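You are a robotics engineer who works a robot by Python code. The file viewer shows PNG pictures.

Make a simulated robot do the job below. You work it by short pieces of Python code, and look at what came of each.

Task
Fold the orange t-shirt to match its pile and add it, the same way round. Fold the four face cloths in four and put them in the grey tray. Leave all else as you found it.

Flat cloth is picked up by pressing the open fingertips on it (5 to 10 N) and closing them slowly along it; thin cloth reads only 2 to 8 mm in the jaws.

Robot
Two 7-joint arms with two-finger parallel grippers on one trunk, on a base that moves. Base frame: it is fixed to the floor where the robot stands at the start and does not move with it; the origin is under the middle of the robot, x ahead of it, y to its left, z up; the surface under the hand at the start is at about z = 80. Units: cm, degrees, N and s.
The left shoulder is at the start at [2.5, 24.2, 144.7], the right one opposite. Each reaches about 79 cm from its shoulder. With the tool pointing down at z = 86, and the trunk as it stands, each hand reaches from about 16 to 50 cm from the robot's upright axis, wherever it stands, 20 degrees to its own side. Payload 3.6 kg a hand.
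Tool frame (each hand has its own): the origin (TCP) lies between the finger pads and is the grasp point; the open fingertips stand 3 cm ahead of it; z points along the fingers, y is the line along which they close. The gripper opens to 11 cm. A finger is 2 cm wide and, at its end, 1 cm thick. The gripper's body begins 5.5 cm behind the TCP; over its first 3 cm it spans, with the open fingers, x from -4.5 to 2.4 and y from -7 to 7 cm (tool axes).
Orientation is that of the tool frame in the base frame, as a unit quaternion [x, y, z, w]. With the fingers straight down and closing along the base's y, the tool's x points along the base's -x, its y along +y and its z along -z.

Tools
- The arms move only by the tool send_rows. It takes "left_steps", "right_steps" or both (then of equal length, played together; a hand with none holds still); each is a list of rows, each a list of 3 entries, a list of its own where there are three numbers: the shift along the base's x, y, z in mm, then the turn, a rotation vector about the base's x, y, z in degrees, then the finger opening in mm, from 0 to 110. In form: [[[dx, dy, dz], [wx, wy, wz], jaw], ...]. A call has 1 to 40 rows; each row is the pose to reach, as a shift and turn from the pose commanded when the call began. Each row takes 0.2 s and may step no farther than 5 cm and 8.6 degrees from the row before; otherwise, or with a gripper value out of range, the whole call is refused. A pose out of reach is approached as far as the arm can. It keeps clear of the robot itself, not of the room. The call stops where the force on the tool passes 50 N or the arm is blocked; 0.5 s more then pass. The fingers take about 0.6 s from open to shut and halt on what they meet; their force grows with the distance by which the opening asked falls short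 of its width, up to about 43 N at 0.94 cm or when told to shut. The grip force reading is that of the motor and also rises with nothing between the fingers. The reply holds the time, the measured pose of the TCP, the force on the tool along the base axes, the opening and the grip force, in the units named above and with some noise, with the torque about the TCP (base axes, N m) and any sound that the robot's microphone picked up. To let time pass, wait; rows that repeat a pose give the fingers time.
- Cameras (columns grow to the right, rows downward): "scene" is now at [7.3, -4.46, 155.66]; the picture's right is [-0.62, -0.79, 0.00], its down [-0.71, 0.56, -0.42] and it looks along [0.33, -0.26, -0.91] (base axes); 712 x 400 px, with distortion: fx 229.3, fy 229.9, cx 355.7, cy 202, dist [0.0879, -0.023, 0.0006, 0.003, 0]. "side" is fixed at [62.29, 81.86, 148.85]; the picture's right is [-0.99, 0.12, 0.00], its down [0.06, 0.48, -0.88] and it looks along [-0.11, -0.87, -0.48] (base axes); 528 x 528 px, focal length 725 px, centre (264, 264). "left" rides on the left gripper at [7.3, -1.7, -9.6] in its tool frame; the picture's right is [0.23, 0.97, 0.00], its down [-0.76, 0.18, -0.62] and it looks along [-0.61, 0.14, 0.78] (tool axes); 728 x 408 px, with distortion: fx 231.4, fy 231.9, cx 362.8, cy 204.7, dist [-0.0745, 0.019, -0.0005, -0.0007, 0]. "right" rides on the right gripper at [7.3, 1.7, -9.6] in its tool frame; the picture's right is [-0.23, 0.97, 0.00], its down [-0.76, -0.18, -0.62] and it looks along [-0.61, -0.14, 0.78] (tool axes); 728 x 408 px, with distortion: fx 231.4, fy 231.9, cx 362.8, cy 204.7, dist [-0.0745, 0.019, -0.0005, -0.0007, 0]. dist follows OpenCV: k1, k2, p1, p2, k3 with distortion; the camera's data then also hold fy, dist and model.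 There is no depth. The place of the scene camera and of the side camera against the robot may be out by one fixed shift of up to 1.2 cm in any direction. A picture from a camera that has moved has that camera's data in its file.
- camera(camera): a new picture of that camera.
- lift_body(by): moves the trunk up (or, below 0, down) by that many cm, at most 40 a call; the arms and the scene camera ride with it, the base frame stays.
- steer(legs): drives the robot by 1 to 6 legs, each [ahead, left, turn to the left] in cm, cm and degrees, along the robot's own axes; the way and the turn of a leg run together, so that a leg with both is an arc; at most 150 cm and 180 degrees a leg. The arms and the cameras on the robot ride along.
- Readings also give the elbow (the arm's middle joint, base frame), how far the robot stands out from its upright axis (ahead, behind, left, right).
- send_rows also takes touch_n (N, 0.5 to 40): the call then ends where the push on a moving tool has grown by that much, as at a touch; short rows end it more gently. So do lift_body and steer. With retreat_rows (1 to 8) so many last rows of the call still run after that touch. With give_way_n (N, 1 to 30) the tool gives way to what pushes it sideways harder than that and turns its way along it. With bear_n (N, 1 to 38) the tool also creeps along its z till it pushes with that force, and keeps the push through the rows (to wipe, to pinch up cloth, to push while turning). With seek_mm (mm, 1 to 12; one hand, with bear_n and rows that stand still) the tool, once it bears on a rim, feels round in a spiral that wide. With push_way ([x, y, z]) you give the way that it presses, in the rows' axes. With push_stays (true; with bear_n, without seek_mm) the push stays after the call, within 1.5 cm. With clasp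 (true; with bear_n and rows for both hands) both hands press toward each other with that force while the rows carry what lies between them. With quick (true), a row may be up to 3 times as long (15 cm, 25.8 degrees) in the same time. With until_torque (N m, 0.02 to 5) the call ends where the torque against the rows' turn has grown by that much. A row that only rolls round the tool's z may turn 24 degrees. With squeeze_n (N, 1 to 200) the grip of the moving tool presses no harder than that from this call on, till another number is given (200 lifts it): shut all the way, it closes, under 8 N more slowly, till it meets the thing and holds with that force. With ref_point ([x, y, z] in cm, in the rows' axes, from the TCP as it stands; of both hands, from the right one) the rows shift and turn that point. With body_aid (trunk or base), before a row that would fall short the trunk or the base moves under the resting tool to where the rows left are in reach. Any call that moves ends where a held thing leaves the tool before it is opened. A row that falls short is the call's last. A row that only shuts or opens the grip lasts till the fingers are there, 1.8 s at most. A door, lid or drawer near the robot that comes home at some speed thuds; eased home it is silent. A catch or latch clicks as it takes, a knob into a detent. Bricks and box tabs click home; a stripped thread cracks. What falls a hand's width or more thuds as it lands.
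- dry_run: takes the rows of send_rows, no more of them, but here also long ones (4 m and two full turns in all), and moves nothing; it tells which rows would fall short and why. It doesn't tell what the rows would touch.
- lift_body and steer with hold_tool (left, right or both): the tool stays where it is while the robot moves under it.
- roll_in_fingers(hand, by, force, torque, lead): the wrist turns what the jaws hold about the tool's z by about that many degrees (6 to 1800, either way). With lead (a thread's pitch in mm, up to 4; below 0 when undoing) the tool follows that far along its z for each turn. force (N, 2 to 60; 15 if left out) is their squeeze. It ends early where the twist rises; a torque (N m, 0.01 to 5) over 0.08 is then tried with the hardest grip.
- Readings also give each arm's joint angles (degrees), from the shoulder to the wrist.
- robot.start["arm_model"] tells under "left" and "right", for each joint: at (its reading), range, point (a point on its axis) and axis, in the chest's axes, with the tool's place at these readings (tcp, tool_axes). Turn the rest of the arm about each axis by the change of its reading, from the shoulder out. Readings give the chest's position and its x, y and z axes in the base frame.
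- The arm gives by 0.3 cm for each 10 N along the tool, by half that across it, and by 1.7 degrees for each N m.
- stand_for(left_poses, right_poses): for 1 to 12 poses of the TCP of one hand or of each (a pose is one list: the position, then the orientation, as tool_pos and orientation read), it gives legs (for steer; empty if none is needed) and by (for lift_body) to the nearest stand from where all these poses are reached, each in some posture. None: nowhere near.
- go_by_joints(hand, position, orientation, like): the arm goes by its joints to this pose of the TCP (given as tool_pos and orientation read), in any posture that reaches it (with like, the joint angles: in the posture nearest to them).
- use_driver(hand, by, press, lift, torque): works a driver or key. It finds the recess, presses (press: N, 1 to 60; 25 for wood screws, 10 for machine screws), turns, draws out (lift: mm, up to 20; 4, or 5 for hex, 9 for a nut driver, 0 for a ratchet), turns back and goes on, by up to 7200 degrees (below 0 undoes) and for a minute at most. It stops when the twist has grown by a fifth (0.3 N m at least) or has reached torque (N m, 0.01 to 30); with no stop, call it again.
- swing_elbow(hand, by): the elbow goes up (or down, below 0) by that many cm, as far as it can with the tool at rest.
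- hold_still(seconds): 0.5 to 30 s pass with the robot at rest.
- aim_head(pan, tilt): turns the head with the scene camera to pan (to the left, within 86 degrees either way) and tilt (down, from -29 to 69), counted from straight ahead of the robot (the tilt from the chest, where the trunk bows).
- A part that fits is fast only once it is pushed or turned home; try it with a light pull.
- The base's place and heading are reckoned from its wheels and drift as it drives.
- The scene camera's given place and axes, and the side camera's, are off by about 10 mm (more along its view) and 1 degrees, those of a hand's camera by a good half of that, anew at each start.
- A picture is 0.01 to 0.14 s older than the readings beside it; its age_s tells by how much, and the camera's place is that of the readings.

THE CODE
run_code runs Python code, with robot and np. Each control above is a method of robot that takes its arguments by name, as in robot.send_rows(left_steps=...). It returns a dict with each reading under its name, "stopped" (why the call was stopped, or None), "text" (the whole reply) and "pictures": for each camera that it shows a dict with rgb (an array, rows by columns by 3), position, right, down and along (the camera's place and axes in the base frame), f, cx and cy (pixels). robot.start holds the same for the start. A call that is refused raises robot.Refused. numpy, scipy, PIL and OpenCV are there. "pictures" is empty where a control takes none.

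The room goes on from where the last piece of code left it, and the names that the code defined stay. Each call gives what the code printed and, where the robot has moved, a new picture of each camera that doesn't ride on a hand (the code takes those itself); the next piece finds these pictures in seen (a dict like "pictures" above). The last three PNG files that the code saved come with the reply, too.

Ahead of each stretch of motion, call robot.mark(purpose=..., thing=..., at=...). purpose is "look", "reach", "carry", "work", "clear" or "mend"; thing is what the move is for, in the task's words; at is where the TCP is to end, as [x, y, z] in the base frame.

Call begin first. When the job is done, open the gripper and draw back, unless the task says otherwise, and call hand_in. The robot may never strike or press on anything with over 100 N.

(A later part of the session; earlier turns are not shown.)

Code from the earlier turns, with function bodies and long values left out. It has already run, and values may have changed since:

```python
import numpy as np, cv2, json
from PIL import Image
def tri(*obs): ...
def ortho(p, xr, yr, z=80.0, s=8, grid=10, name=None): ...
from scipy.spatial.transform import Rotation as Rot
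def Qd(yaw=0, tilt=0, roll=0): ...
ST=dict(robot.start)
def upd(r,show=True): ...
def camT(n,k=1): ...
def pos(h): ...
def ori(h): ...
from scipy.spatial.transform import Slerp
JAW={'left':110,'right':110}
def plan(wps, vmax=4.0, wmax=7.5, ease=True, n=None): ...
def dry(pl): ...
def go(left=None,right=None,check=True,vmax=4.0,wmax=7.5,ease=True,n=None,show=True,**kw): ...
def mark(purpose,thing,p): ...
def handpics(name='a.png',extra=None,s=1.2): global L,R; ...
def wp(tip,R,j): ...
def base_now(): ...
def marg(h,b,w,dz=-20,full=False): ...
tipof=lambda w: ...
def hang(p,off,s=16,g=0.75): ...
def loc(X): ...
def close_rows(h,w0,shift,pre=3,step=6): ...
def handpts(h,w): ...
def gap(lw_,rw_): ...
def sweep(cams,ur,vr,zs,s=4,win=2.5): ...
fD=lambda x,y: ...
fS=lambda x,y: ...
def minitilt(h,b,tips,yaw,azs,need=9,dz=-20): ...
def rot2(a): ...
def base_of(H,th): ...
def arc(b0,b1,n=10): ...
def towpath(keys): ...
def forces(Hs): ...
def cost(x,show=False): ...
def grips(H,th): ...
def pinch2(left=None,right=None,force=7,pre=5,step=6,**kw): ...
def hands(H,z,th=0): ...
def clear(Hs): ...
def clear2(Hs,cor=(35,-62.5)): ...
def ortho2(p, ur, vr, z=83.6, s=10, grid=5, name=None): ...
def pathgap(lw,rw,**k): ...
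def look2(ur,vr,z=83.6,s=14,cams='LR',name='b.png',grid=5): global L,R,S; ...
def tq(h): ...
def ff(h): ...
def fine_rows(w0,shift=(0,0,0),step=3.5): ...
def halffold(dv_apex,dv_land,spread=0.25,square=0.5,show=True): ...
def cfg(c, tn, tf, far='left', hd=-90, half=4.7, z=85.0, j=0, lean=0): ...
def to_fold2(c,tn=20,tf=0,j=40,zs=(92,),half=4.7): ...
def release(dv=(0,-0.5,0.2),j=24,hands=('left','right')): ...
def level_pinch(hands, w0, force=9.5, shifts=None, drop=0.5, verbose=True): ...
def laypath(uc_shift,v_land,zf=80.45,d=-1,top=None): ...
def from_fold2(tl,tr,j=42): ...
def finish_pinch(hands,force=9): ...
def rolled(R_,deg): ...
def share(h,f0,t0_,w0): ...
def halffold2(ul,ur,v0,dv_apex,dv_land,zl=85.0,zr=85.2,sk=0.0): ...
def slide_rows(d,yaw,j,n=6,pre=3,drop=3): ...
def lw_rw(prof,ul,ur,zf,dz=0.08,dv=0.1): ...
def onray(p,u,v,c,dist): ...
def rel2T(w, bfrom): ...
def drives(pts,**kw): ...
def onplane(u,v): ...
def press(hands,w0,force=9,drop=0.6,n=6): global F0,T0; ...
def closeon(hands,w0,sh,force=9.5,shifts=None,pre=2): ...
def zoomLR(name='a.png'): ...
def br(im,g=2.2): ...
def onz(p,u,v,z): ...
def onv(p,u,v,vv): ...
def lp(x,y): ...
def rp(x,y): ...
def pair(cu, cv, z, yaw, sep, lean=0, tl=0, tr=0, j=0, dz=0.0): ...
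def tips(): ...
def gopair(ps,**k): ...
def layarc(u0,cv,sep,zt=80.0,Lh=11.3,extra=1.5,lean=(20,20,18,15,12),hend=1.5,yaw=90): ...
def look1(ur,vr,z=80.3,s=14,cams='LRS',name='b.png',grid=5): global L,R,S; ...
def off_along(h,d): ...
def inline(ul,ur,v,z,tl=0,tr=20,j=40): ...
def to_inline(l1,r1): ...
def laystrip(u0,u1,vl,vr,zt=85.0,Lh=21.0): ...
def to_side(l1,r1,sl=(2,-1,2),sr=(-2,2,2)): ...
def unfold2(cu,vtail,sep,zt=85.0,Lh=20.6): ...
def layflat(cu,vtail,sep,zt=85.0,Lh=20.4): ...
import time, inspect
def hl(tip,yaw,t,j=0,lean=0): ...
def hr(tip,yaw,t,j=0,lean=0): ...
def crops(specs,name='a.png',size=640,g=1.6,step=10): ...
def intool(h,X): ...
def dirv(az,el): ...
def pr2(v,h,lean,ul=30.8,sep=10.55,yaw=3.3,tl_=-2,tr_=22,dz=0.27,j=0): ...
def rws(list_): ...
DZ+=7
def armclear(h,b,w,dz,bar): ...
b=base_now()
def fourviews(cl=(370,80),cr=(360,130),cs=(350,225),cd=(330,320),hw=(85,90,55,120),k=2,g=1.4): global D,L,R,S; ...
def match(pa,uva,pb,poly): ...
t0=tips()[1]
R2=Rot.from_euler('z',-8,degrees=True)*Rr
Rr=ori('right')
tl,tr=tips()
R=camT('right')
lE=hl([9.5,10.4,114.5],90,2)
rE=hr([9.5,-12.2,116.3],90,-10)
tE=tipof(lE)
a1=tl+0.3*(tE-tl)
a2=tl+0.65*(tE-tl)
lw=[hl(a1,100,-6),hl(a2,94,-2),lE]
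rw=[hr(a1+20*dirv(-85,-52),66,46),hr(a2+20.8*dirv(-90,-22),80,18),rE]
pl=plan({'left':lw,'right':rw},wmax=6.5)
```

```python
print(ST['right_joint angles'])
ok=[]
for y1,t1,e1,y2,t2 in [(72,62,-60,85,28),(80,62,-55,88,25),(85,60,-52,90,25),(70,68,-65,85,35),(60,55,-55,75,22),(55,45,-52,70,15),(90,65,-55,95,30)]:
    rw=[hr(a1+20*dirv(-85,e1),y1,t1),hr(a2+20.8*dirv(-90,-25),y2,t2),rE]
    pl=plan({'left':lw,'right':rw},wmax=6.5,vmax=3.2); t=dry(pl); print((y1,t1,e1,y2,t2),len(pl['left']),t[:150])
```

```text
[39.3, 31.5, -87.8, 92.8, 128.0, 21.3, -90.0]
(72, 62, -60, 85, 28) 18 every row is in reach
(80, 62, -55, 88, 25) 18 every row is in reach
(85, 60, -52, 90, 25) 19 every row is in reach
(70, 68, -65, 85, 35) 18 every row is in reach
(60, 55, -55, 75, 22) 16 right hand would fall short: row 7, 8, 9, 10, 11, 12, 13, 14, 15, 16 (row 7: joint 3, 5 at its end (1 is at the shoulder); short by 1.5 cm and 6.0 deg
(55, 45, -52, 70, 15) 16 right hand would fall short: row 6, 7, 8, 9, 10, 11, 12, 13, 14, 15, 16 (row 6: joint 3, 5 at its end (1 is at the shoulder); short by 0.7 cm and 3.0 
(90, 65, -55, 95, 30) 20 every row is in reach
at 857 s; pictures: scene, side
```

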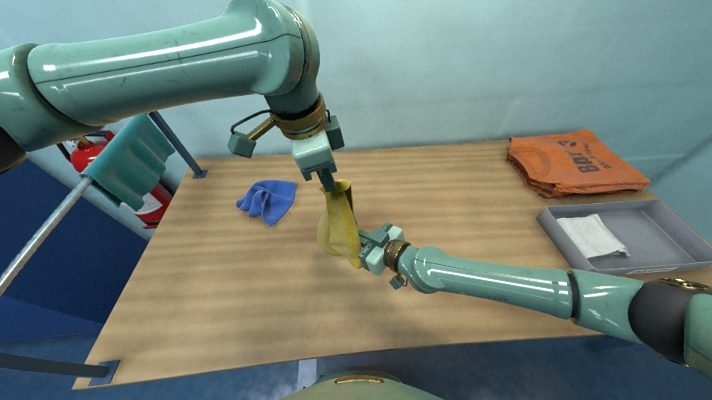

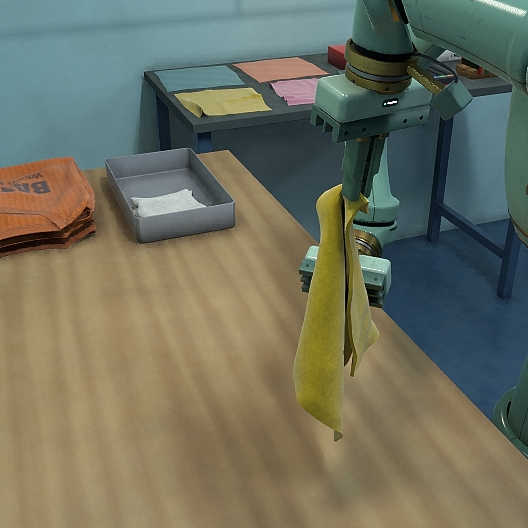

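```python
rw=[hr(a1+20*dirv(-85,-55),80,61),hr(a2+20.8*dirv(-90,-25),88,25),rE]
mark('work','yellow face cloth: spread it by two corners',rE[0])
r=go(left=lw,right=rw,wmax=6.5,vmax=3.2)
if not r.get('stopped') and ST['right_joint angles'][5]<0:
    upd(robot.lift_body(by=-7)); DZ-=7
time.sleep(1.5)
handpics()
```

```text
t 860.9 stopped None
  left T [  9.48  10.34 117.52] F [0.5, -0.2, -0.6] w 0.39 g 26.8 elb [  6.3  38.6 136.2] q [87.9, 34.7, -88.8, 124.6, 124.1, -113.2, 37.1]
  right T [  9.51 -11.7  119.32] F [0.0, -0.2, -0.5] w 0.28 g 43.2 elb [  4.5 -30.7 155.9] q [130.7, 14.2, -130.8, 121.4, 132.9, -69.5, 13.6]
  base [-0.12, -1.04, 14.8] [-24.1  -1. ] chest [1.26, -0.81, 138.03] [0.9672, 0.2521, -0.0303] out [39.0, 30.0, 46.0, 37.0]
   {"left joints allow a turn about the tool's z of": [240.0, -180.0], "right joints allow a turn about the tool's z of": [180.0, -240.0]}
t 862.8 stopped None
  left T [  9.48  10.31 110.63] F [0.2, -0.4, -0.8] w 0.39 g 27.0 elb [  7.4  38.1 135.6] q [104.6, 33.5, -104.5, 126.7, 121.4, -95.2, 30.6]
  right T [  9.43 -11.7  112.38] F [-0.4, -0.4, -0.4] w 0.28 g 43.3 elb [  6.6 -33.  146.2] q [126.7, 19.0, -123.7, 123.6, 130.3, -78.5, 22.0]
  base [-0.12, -1.04, 14.8] [-24.1  -1. ] chest [2.22, -0.56, 131.06] [0.966, 0.2518, -0.0593] out [39.0, 30.0, 46.0, 39.0]
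at 864 s; pictures: scene, side, a.png
```

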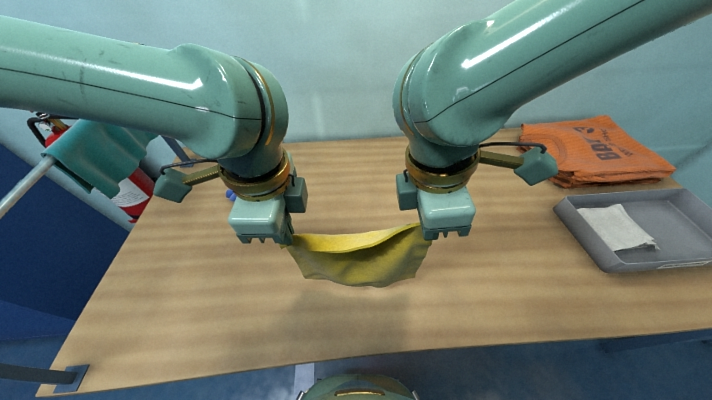

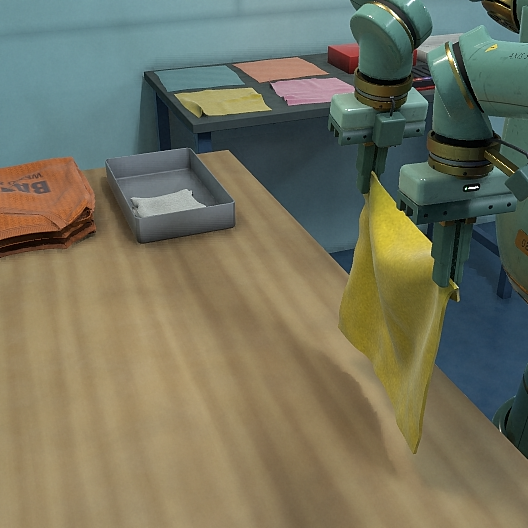

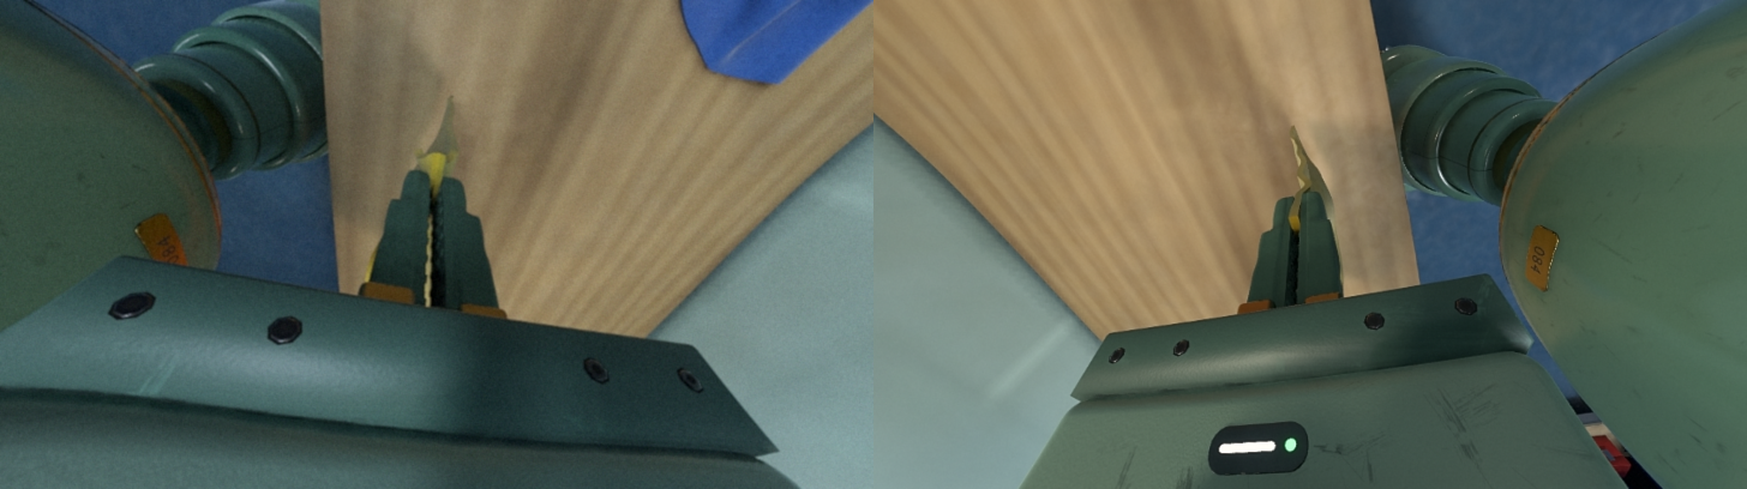

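```python
L=camT('left',2); R=camT('right',2); S=camT('scene',2)
print(tri((L,377,80),(S,303,277)),tri((R,350,105),(S,416,277)))
def sp(u,h,lean,cv=-0.9,sep=23.3,dh=1.8,tl_=2,tr_=-10,yaw=90,j=0,du=0):
    f=dirv(yaw,0); c=np.array([u,cv,80+h]); return hl(c+f*sep/2,yaw,tl_,j,lean),hr(c-f*sep/2+[du,0,dh],yaw,tr_,j,lean)
ps=[sp(7.0,23.5,3),sp(9.5,20.5,8),sp(14.5,17,12),sp(20,13.6,12),sp(24,11.5,8)]
b=base_now(); print([round(marg('left',b,p[0],DZ)) for p in ps],[round(marg('right',b,p[1],DZ)) for p in ps],ps[2][0][1].apply([0,0,1]))
mark('work','yellow face cloth: first fold',ps[-1][0][0])
gopair(ps,vmax=2.8)
look1((0,32),(-20,20),z=80.4,s=14,cams='LRS'); handpics()
```

```text
(array([11.20804186, 11.67471826, 85.92946025]), [0.10452541844714155, 0.10452541844713889]) (array([ 10.58557607, -15.13973544,  87.97851079]), [0.45424890201081886, 0.45424890201080914])
[15, 26, 43, 46, 34] [17, 27, 38, 43, 34] [-0.20778504  0.0348995  -0.97755174]
t 866.7 stopped None
  left T [24.5  10.64 94.34] F [0.1, -0.3, -0.5] w 0.39 g 27.0 elb [  9.7  30.7 123.4] q [80.2, 18.9, -103.0, 72.5, 115.5, -91.1, -9.1]
  right T [ 24.5  -12.08  96.13] F [-0.1, -0.1, -0.4] w 0.28 g 43.2 elb [ 11.6 -28.4 129. ] q [92.7, 10.4, -122.5, 71.2, 127.3, -85.7, -8.2]
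  base [-0.12, -1.04, 14.8] [-24.1  -1. ] chest [2.3, -0.51, 131.07] [0.9659, 0.2517, -0.0599] out [57.0, 30.0, 39.0, 35.0]
   {"left joints allow a turn about the tool's z of": [170.0, -200.0], "right joints allow a turn about the tool's z of": [190.0, -180.0]}
at 867 s; pictures: scene, side, b.png, a.png
```

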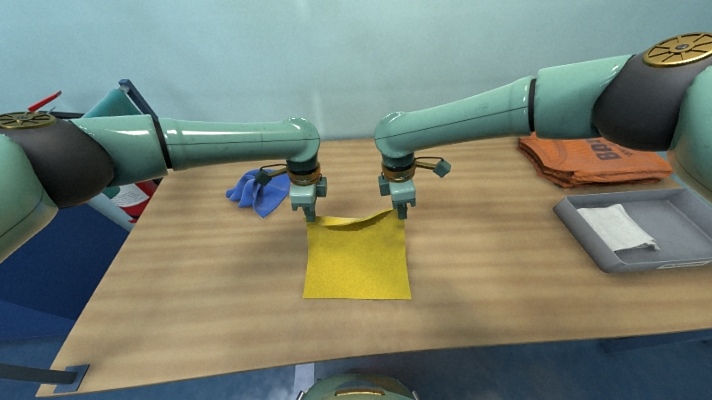

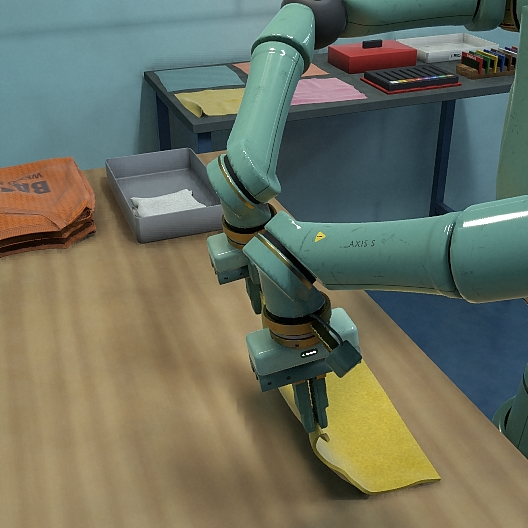

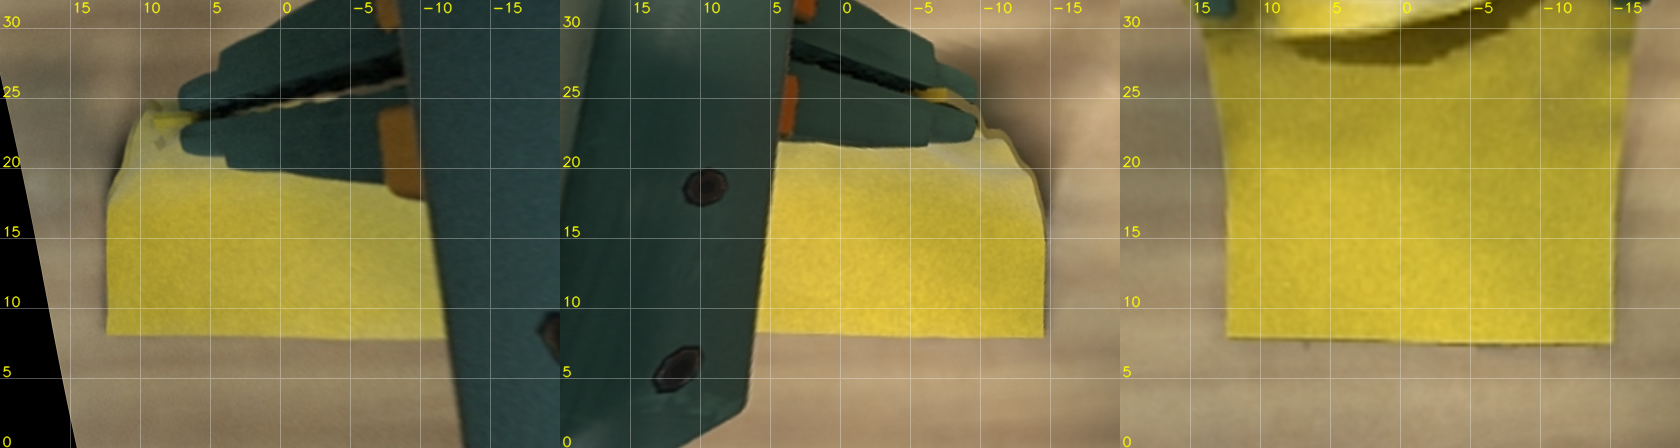

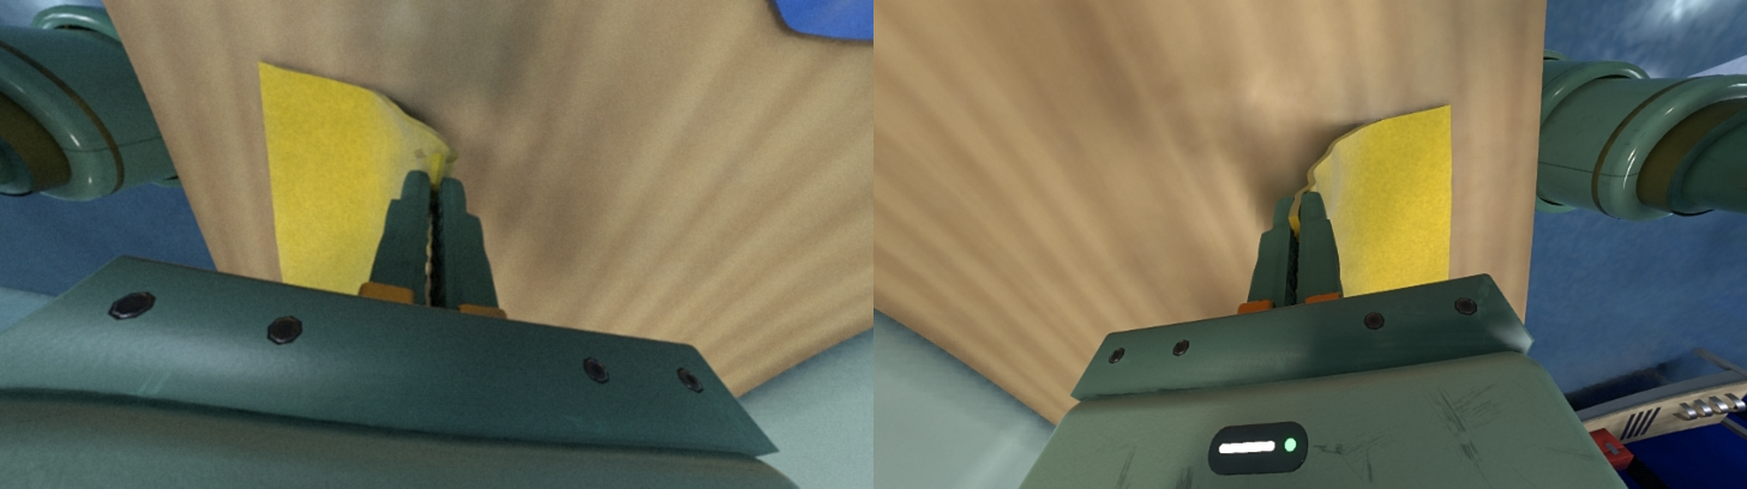

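```python
lw=[hl([21,10.8,91.2],90,2,0,-3),hl([16.3,10.85,88.7],90,2,0,-12),hl([12.7,10.9,85.8],90,2,0,-10),hl([11.9,10.9,83.7],90,2,0,-4),hl([12.5,10.9,81.7],90,2,0,0)]
rw=[hr([21,-12.7,92.8],90,-10,0,-5),hr([16.0,-12.85,90.0],90,-10,0,-18),hr([12.2,-13.0,86.6],90,-10,0,-27),hr([11.3,-13.05,84.2],90,-10,0,-32),hr([11.9,-13.05,81.9],90,-10,0,-34)]
print([round(marg('left',b,w,DZ)) for w in lw],[round(marg('right',b,w,DZ)) for w in rw],pathgap(lw,rw))
mark('work','yellow face cloth: first fold',lw[-1][0])
go(left=lw,right=rw,vmax=2.5,wmax=6)
look1((0,28),(-20,20),z=80.7,s=14,cams='LRS'); handpics()
```

```text
[50, 35, 34, 39, 47] [47, 32, 28, 27, 28] 4.3
t 869.5 stopped None
  left T [12.43 10.79 84.72] F [0.5, -0.6, -0.2] w 0.37 g 26.6 elb [  6.5  34.6 118.3] q [70.2, 26.2, -112.8, 97.6, 82.3, -75.4, 14.2]
  right T [ 10.26 -12.45  84.38] F [0.1, -0.4, 0.3] w 0.28 g 42.9 elb [  6.5 -32.8 115.2] q [65.5, 18.5, -126.0, 108.4, 50.8, -104.4, 64.4]
  base [-0.12, -1.04, 14.8] [-24.1  -1. ] chest [2.31, -0.54, 130.96] [0.9659, 0.2518, -0.0603] out [42.0, 30.0, 43.0, 39.0]
   {"left joints allow a turn about the tool's z of": [180.0, -160.0], "right joints allow a turn about the tool's z of": [200.0, -250.0]}
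at 870 s; pictures: scene, side, b.png, a.png
```

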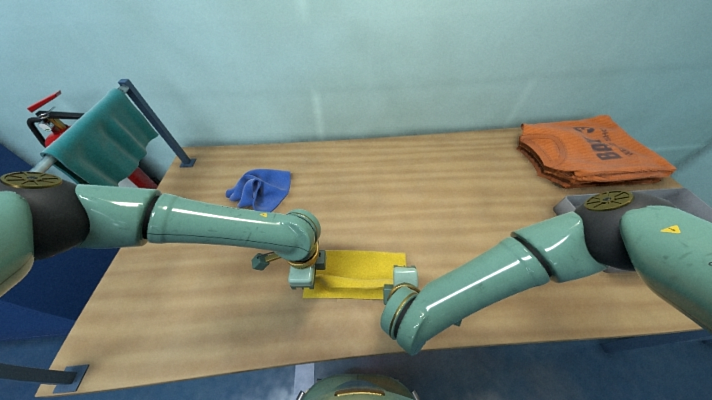

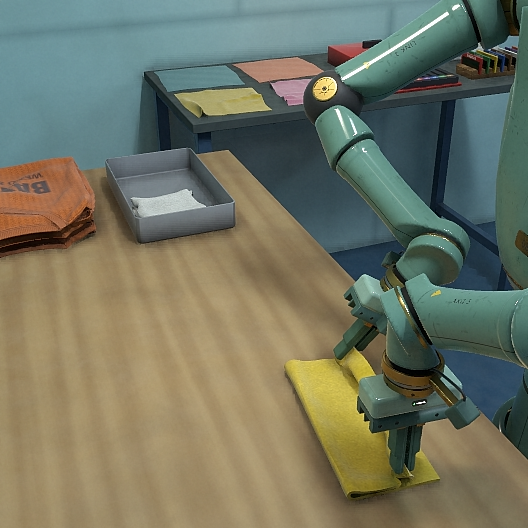

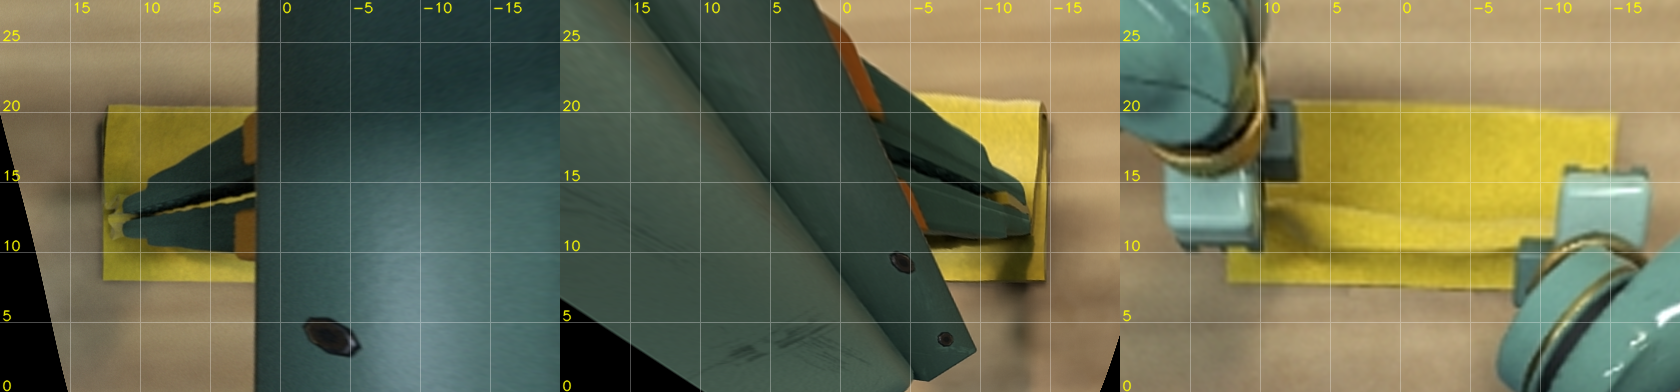

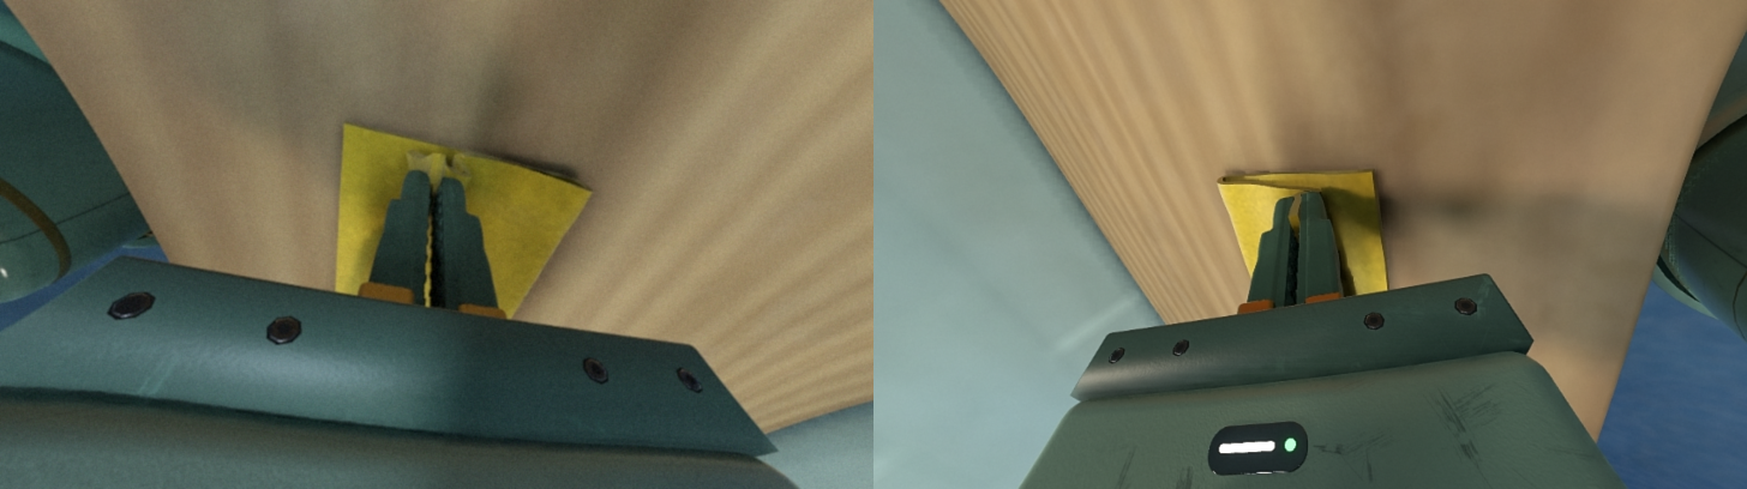

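```python
mark('clear','yellow face cloth',pos('right')+[-3,0,5])
go(left=[(pos('left')+[-0.2,0,-0.7],ori('left'),0)],right=[(pos('right')+[-0.3,0,-0.3],ori('right'),24)],n=3,ease=False,show=False)
F0=ff('left')
rows=rws([(0,0,-0.2,0),(0,0,-0.3,0),(0,0,-0.3,0),(0,0,-0.3,0)]+[(-0.3*f,0,-0.3,12+24*f) for f in np.linspace(0,1,7)])
r=upd(robot.send_rows(left_steps=rows,bear_n=5,push_way=[0,0,-1])); JAW['left']=36
look1((0,28),(-20,20),z=80.7,s=14,cams='LRS'); handpics()
```

```text
t 874.1 stopped None
  left T [11.95 10.75 83.67] F [0.8, 0.0, 5.0] w 3.66 g 0.1 elb [  6.4  34.3 117.7] q [68.9, 25.7, -113.2, 96.8, 80.6, -74.8, 14.8]
  right T [  9.91 -12.45  84.13] F [0.8, 0.0, 2.0] w 2.37 g 0.1 elb [  6.3 -32.8 114.8] q [64.8, 18.4, -126.2, 108.3, 50.2, -105.1, 65.2]
  base [-0.12, -1.04, 14.8] [-24.1  -1. ] chest [2.28, -0.54, 130.96] [0.9659, 0.2517, -0.06] out [42.0, 30.0, 42.0, 39.0]
   {"left joints allow a turn about the tool's z of": [190.0, -160.0]}
at 874 s; pictures: scene, side, b.png, a.png
```

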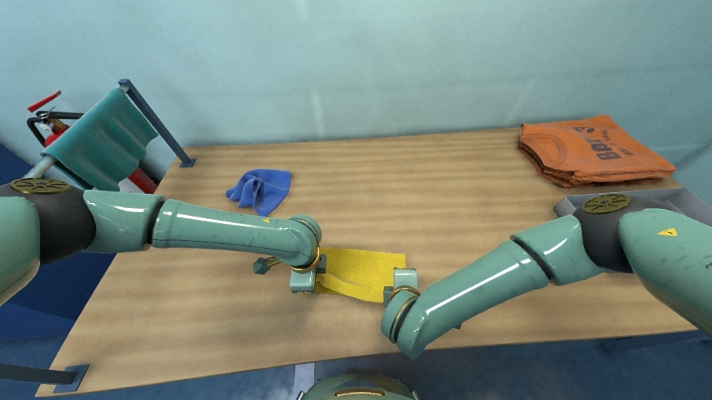

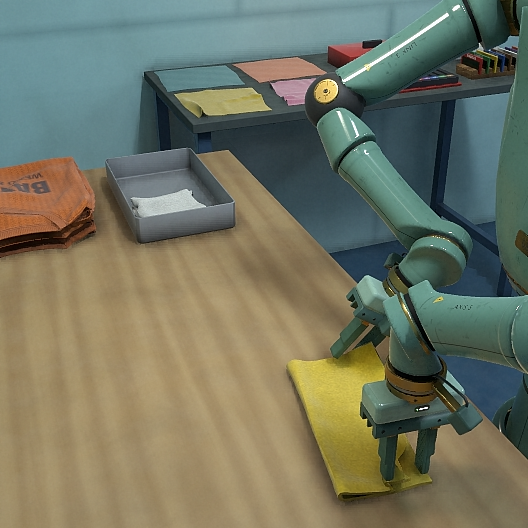

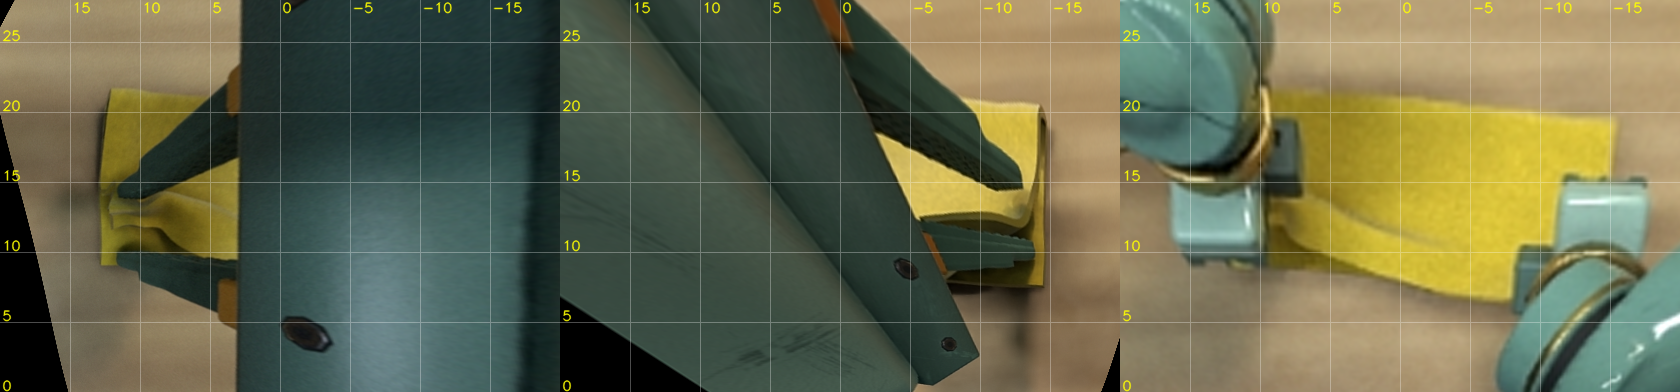

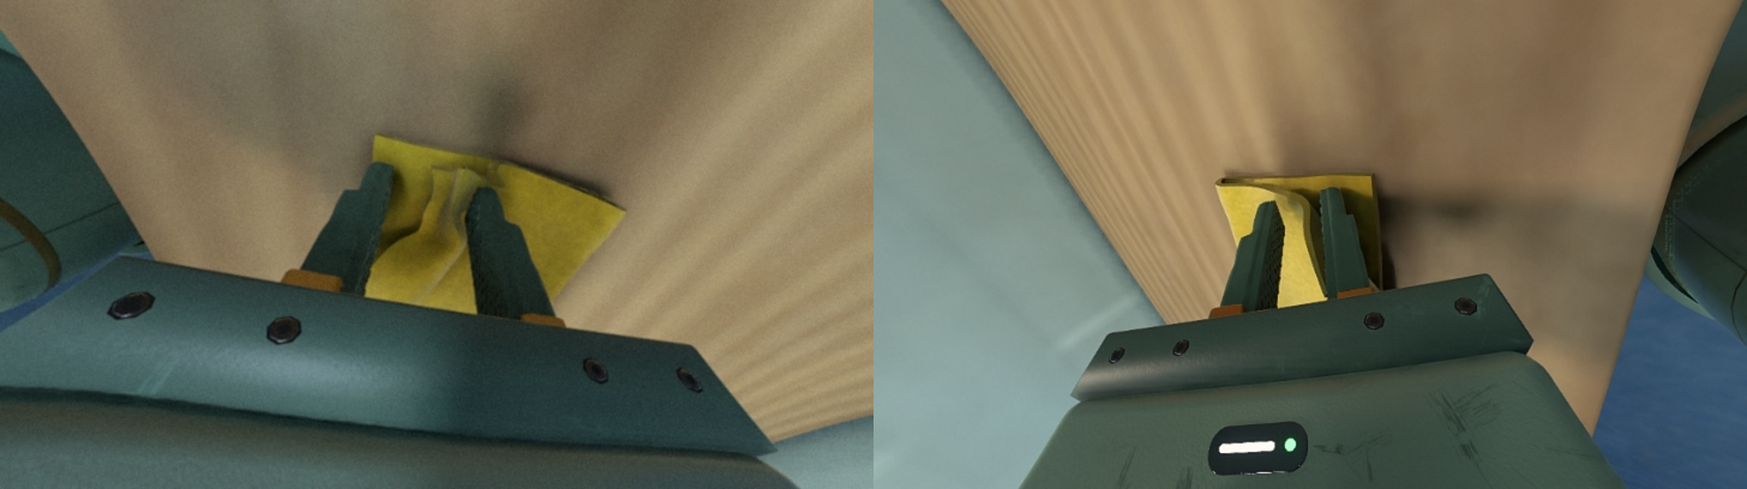

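```python
l1=wp([20,-1,93],Qd(0,-2,180),40); r1=wp([9.3,-1,93.3],Qd(0,24,0),40)
lw=[(off_along('left',3.5),ori('left'),38),(0.5*(pos('left')+l1[0])+[1,2,2],Slerp([0,1],Rot.concatenate([ori('left'),l1[1]]))(0.5),39),l1]
rw=[(off_along('right',4.0),ori('right'),28),(0.5*(pos('right')+r1[0])+[-2,-3,2],Slerp([0,1],Rot.concatenate([ori('right'),r1[1]]))(0.5),34),r1]
print(pathgap(lw,rw))
mark('reach','yellow face cloth',[20,-1,84])
go(left=lw,right=rw,show=False)
look1((0,28),(-20,20),z=80.7,s=20,cams='LR',grid=2); handpics()
```

```text
6.2
at 878 s; pictures: scene, side, b.png, a.png
```

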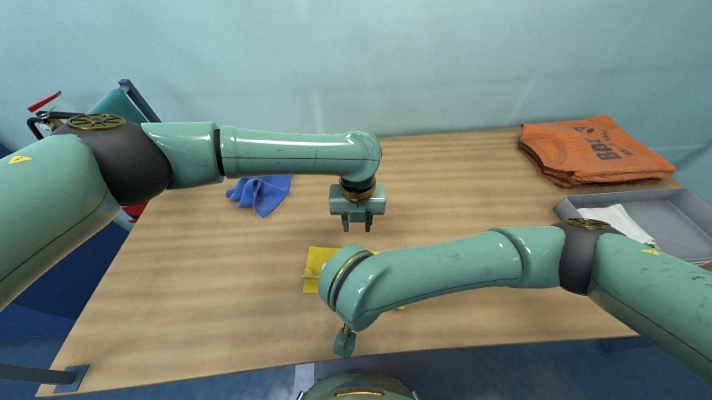

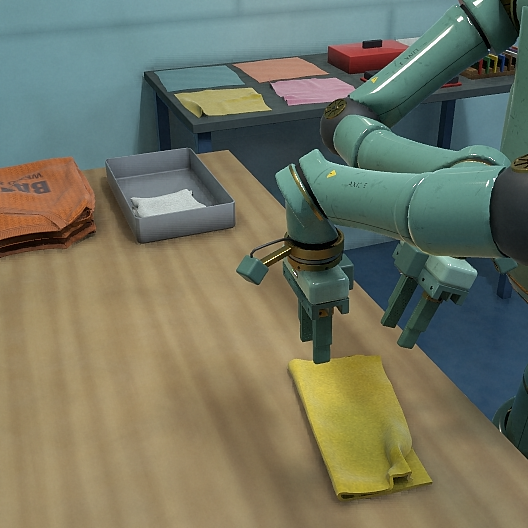

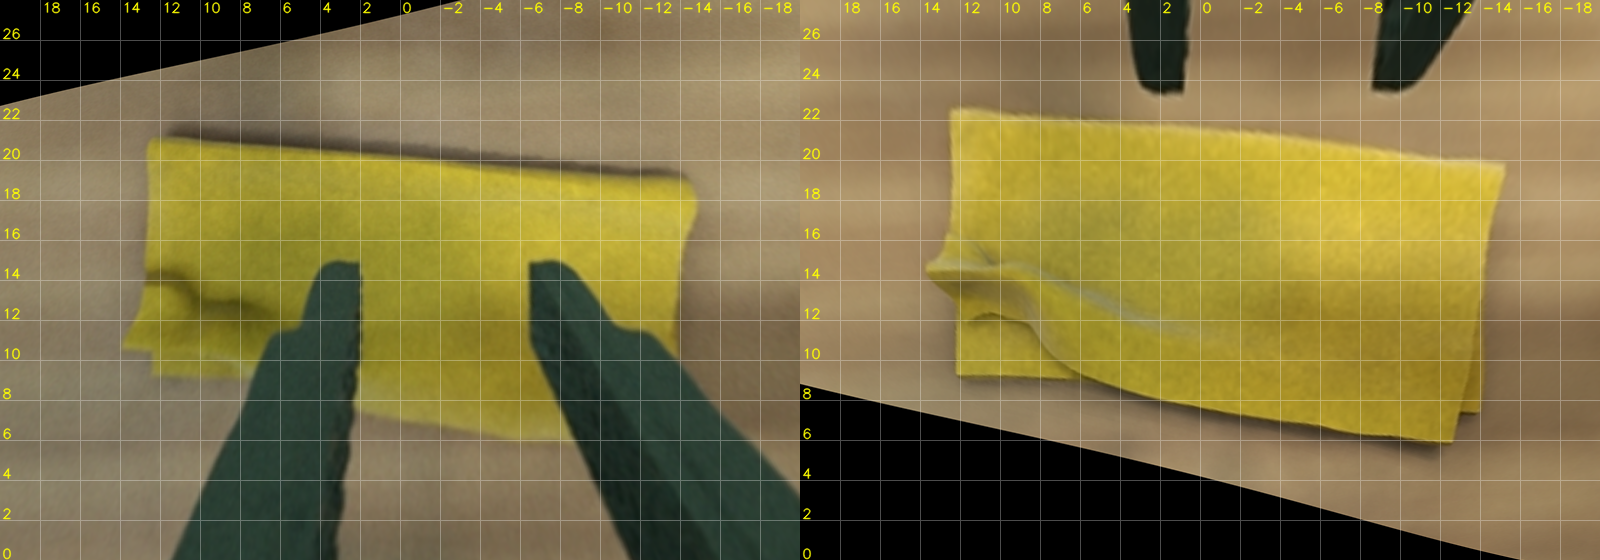

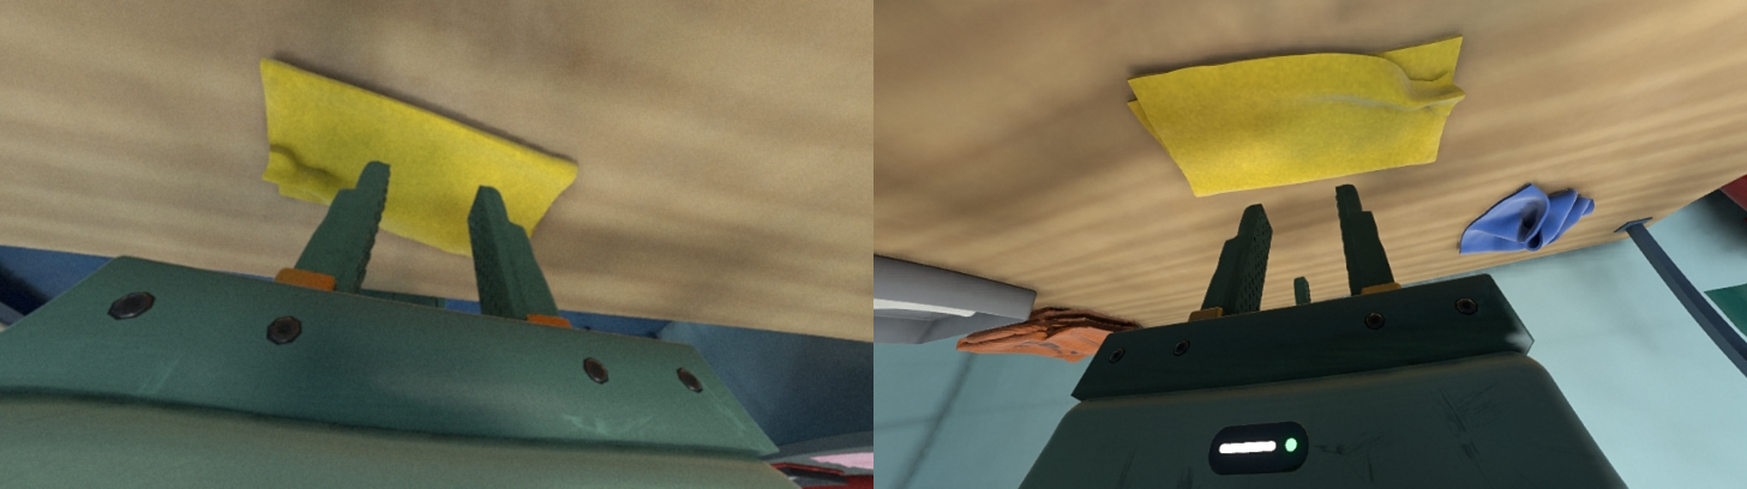

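```python
D=camT('side',4); L=camT('left',5); R=camT('right',5)
crops([(R,(460,70),45),(L,(250,140),40),(D,(400,455),45),(R,(290,70),90)],g=1.5)
```

```text
at 878 s; pictures: a.png
```

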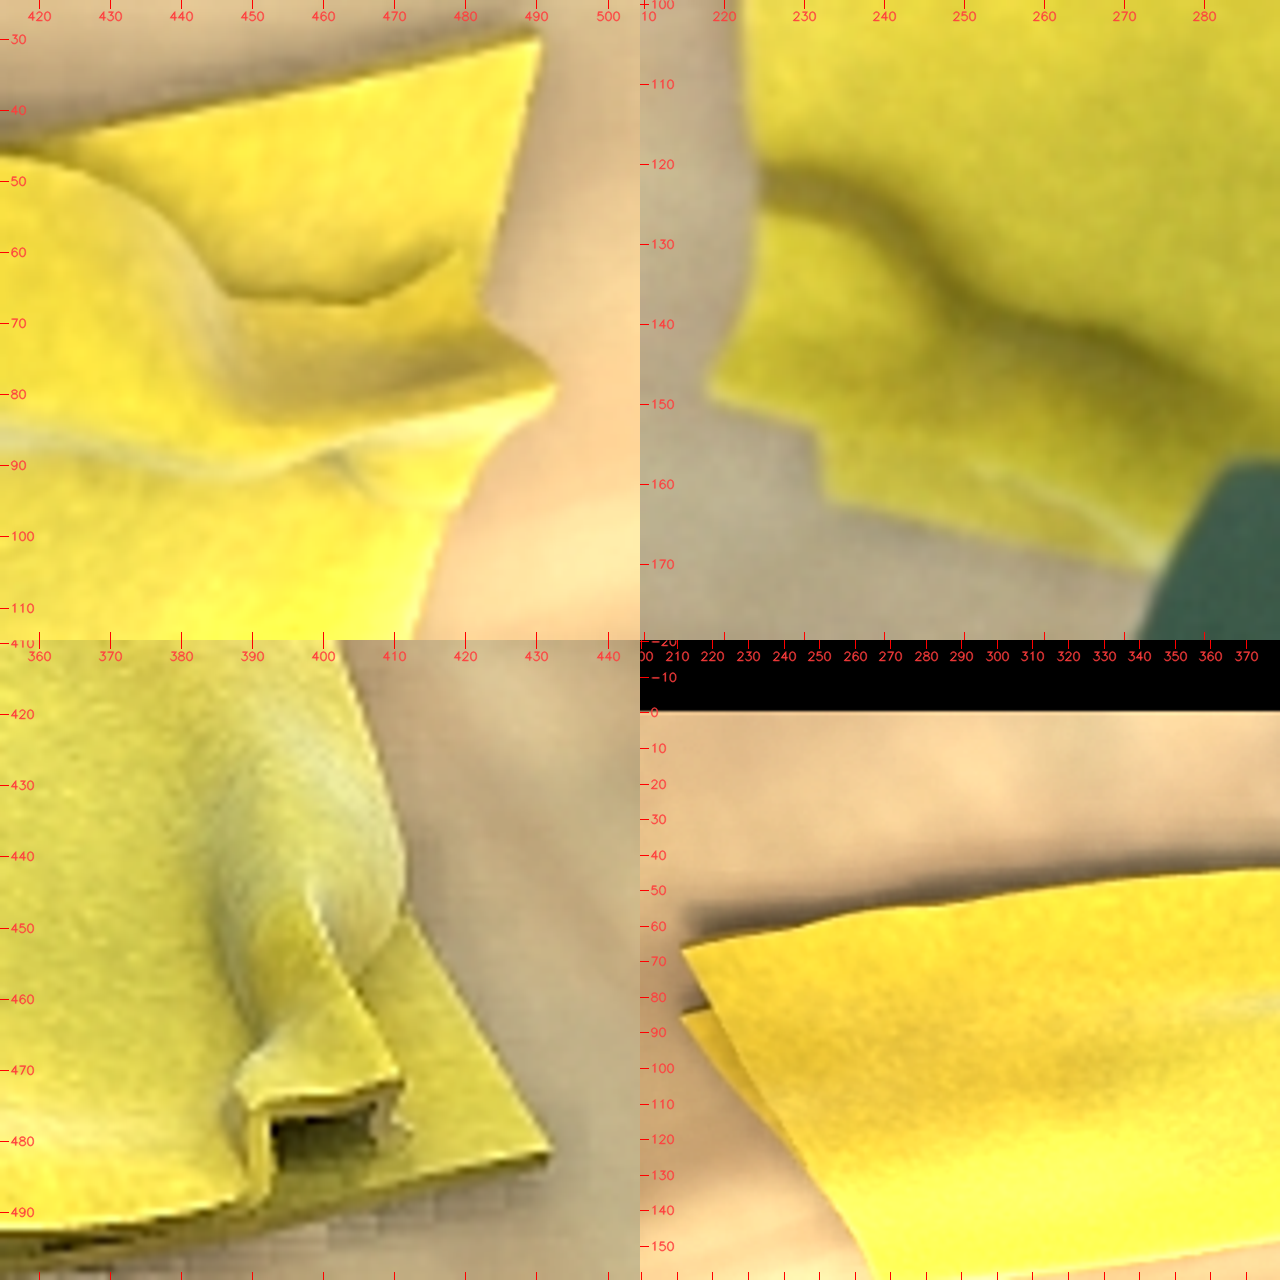

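```python
Rr=Qd(-4,24,0); Rl=rolled(Qd(-4,-2,180),-0.3)
rw=[wp([7.2,-0.85,84.5],Rr,42),wp([6.5,-0.8,81.15],Rr,42)]; lw=[wp([19.8,-1.5,88],Rl,40),wp([20.2,-1.6,85],Rl,40)]
print(pathgap(lw,rw),[round(marg('right',b,w,DZ)) for w in rw])
mark('work','yellow face cloth: square the top layer',rw[-1][0]+[3,0,0])
go(left=lw,right=rw,show=False)
go(right=[wp([7.2,-0.85,80.98],Rr,42),wp([9.7,-1.0,80.98],Rr,42)],n=6,ease=True)
look1((0,28),(-20,20),z=80.7,s=20,cams='LR',grid=2); handpics()
```

```text
6.5 [21, 19]
t 881.4 stopped None
  left T [20.26 -1.59 87.95] F [0.2, 0.0, -0.1] w 3.96 g 0.1 elb [  8.6  22.3 117.7] q [69.6, 3.5, -101.2, 67.2, 97.7, -84.1, -91.3]
  right T [ 8.44 -0.89 83.81] F [0.1, -0.5, -0.6] w 3.96 g 0.1 elb [  1.9 -28.4 108.2] q [47.8, 11.1, -101.2, 98.0, 50.8, -102.9, 135.7]
  base [-0.12, -1.04, 14.8] [-24.1  -1. ] chest [2.29, -0.54, 130.99] [0.9659, 0.2518, -0.0601] out [55.0, 30.0, 30.0, 33.0]
   {"right joints allow a turn about the tool's z of": [80.0, -330.0]}
at 881 s; pictures: scene, side, b.png, a.png
```

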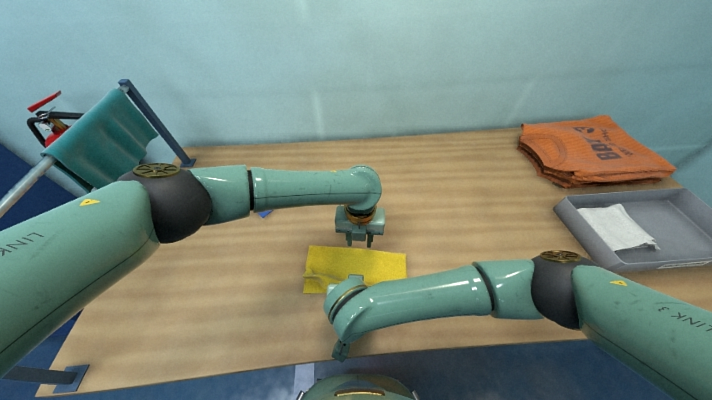

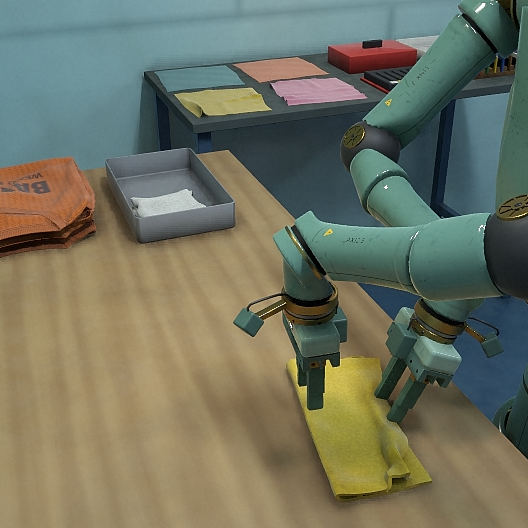

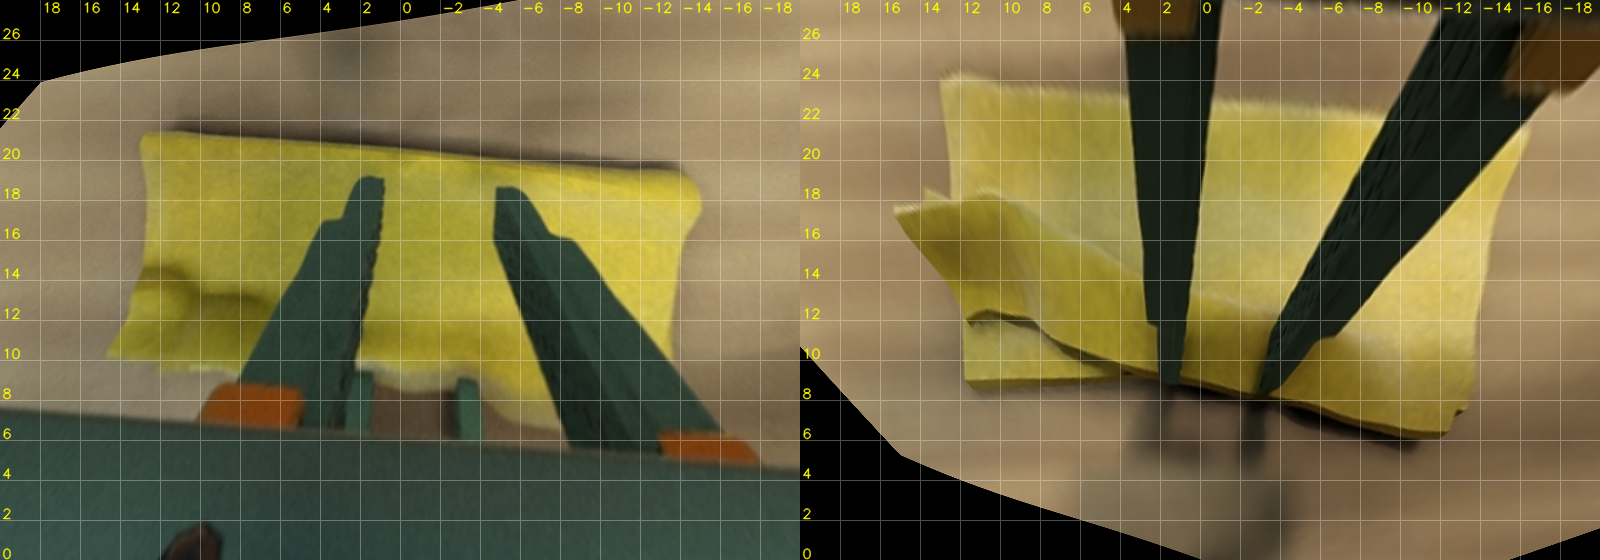

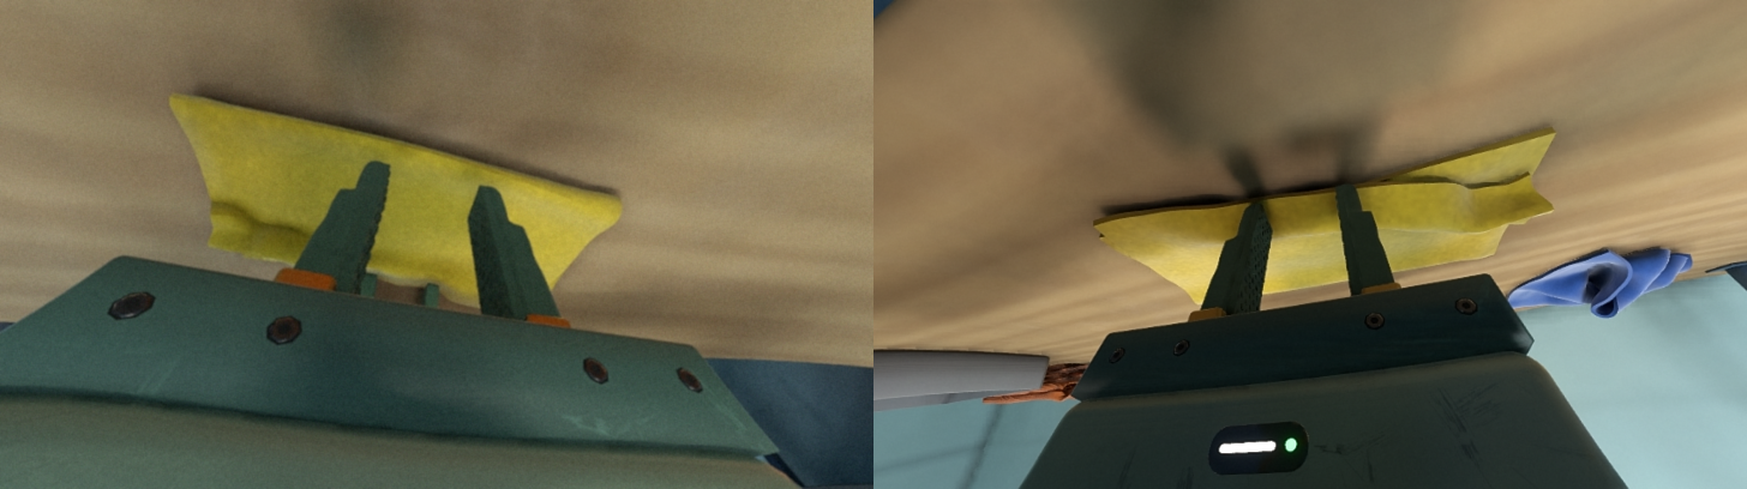

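```python
go(right=[wp([10.9,-1.08,80.95],Rr,42)],n=3,ease=False,show=False)
R0=camT('right',2)
go(right=[wp([10.9,-1.08,81.7],Rr,42),wp([9.9,-1.0,81.8],Rr,42)],n=3,ease=False,show=False)
R=camT('right',3)
Image.fromarray(np.hstack([ortho(p,(4,16),(-10,8),z=80.5,s=40,grid=1) for p in (R0,R)])).save('b.png')
crops([(R0,(355,165),70),(R,(355,165),70)],g=1.6,size=700)
```

```text
at 884 s; pictures: scene, side, b.png, a.png
```

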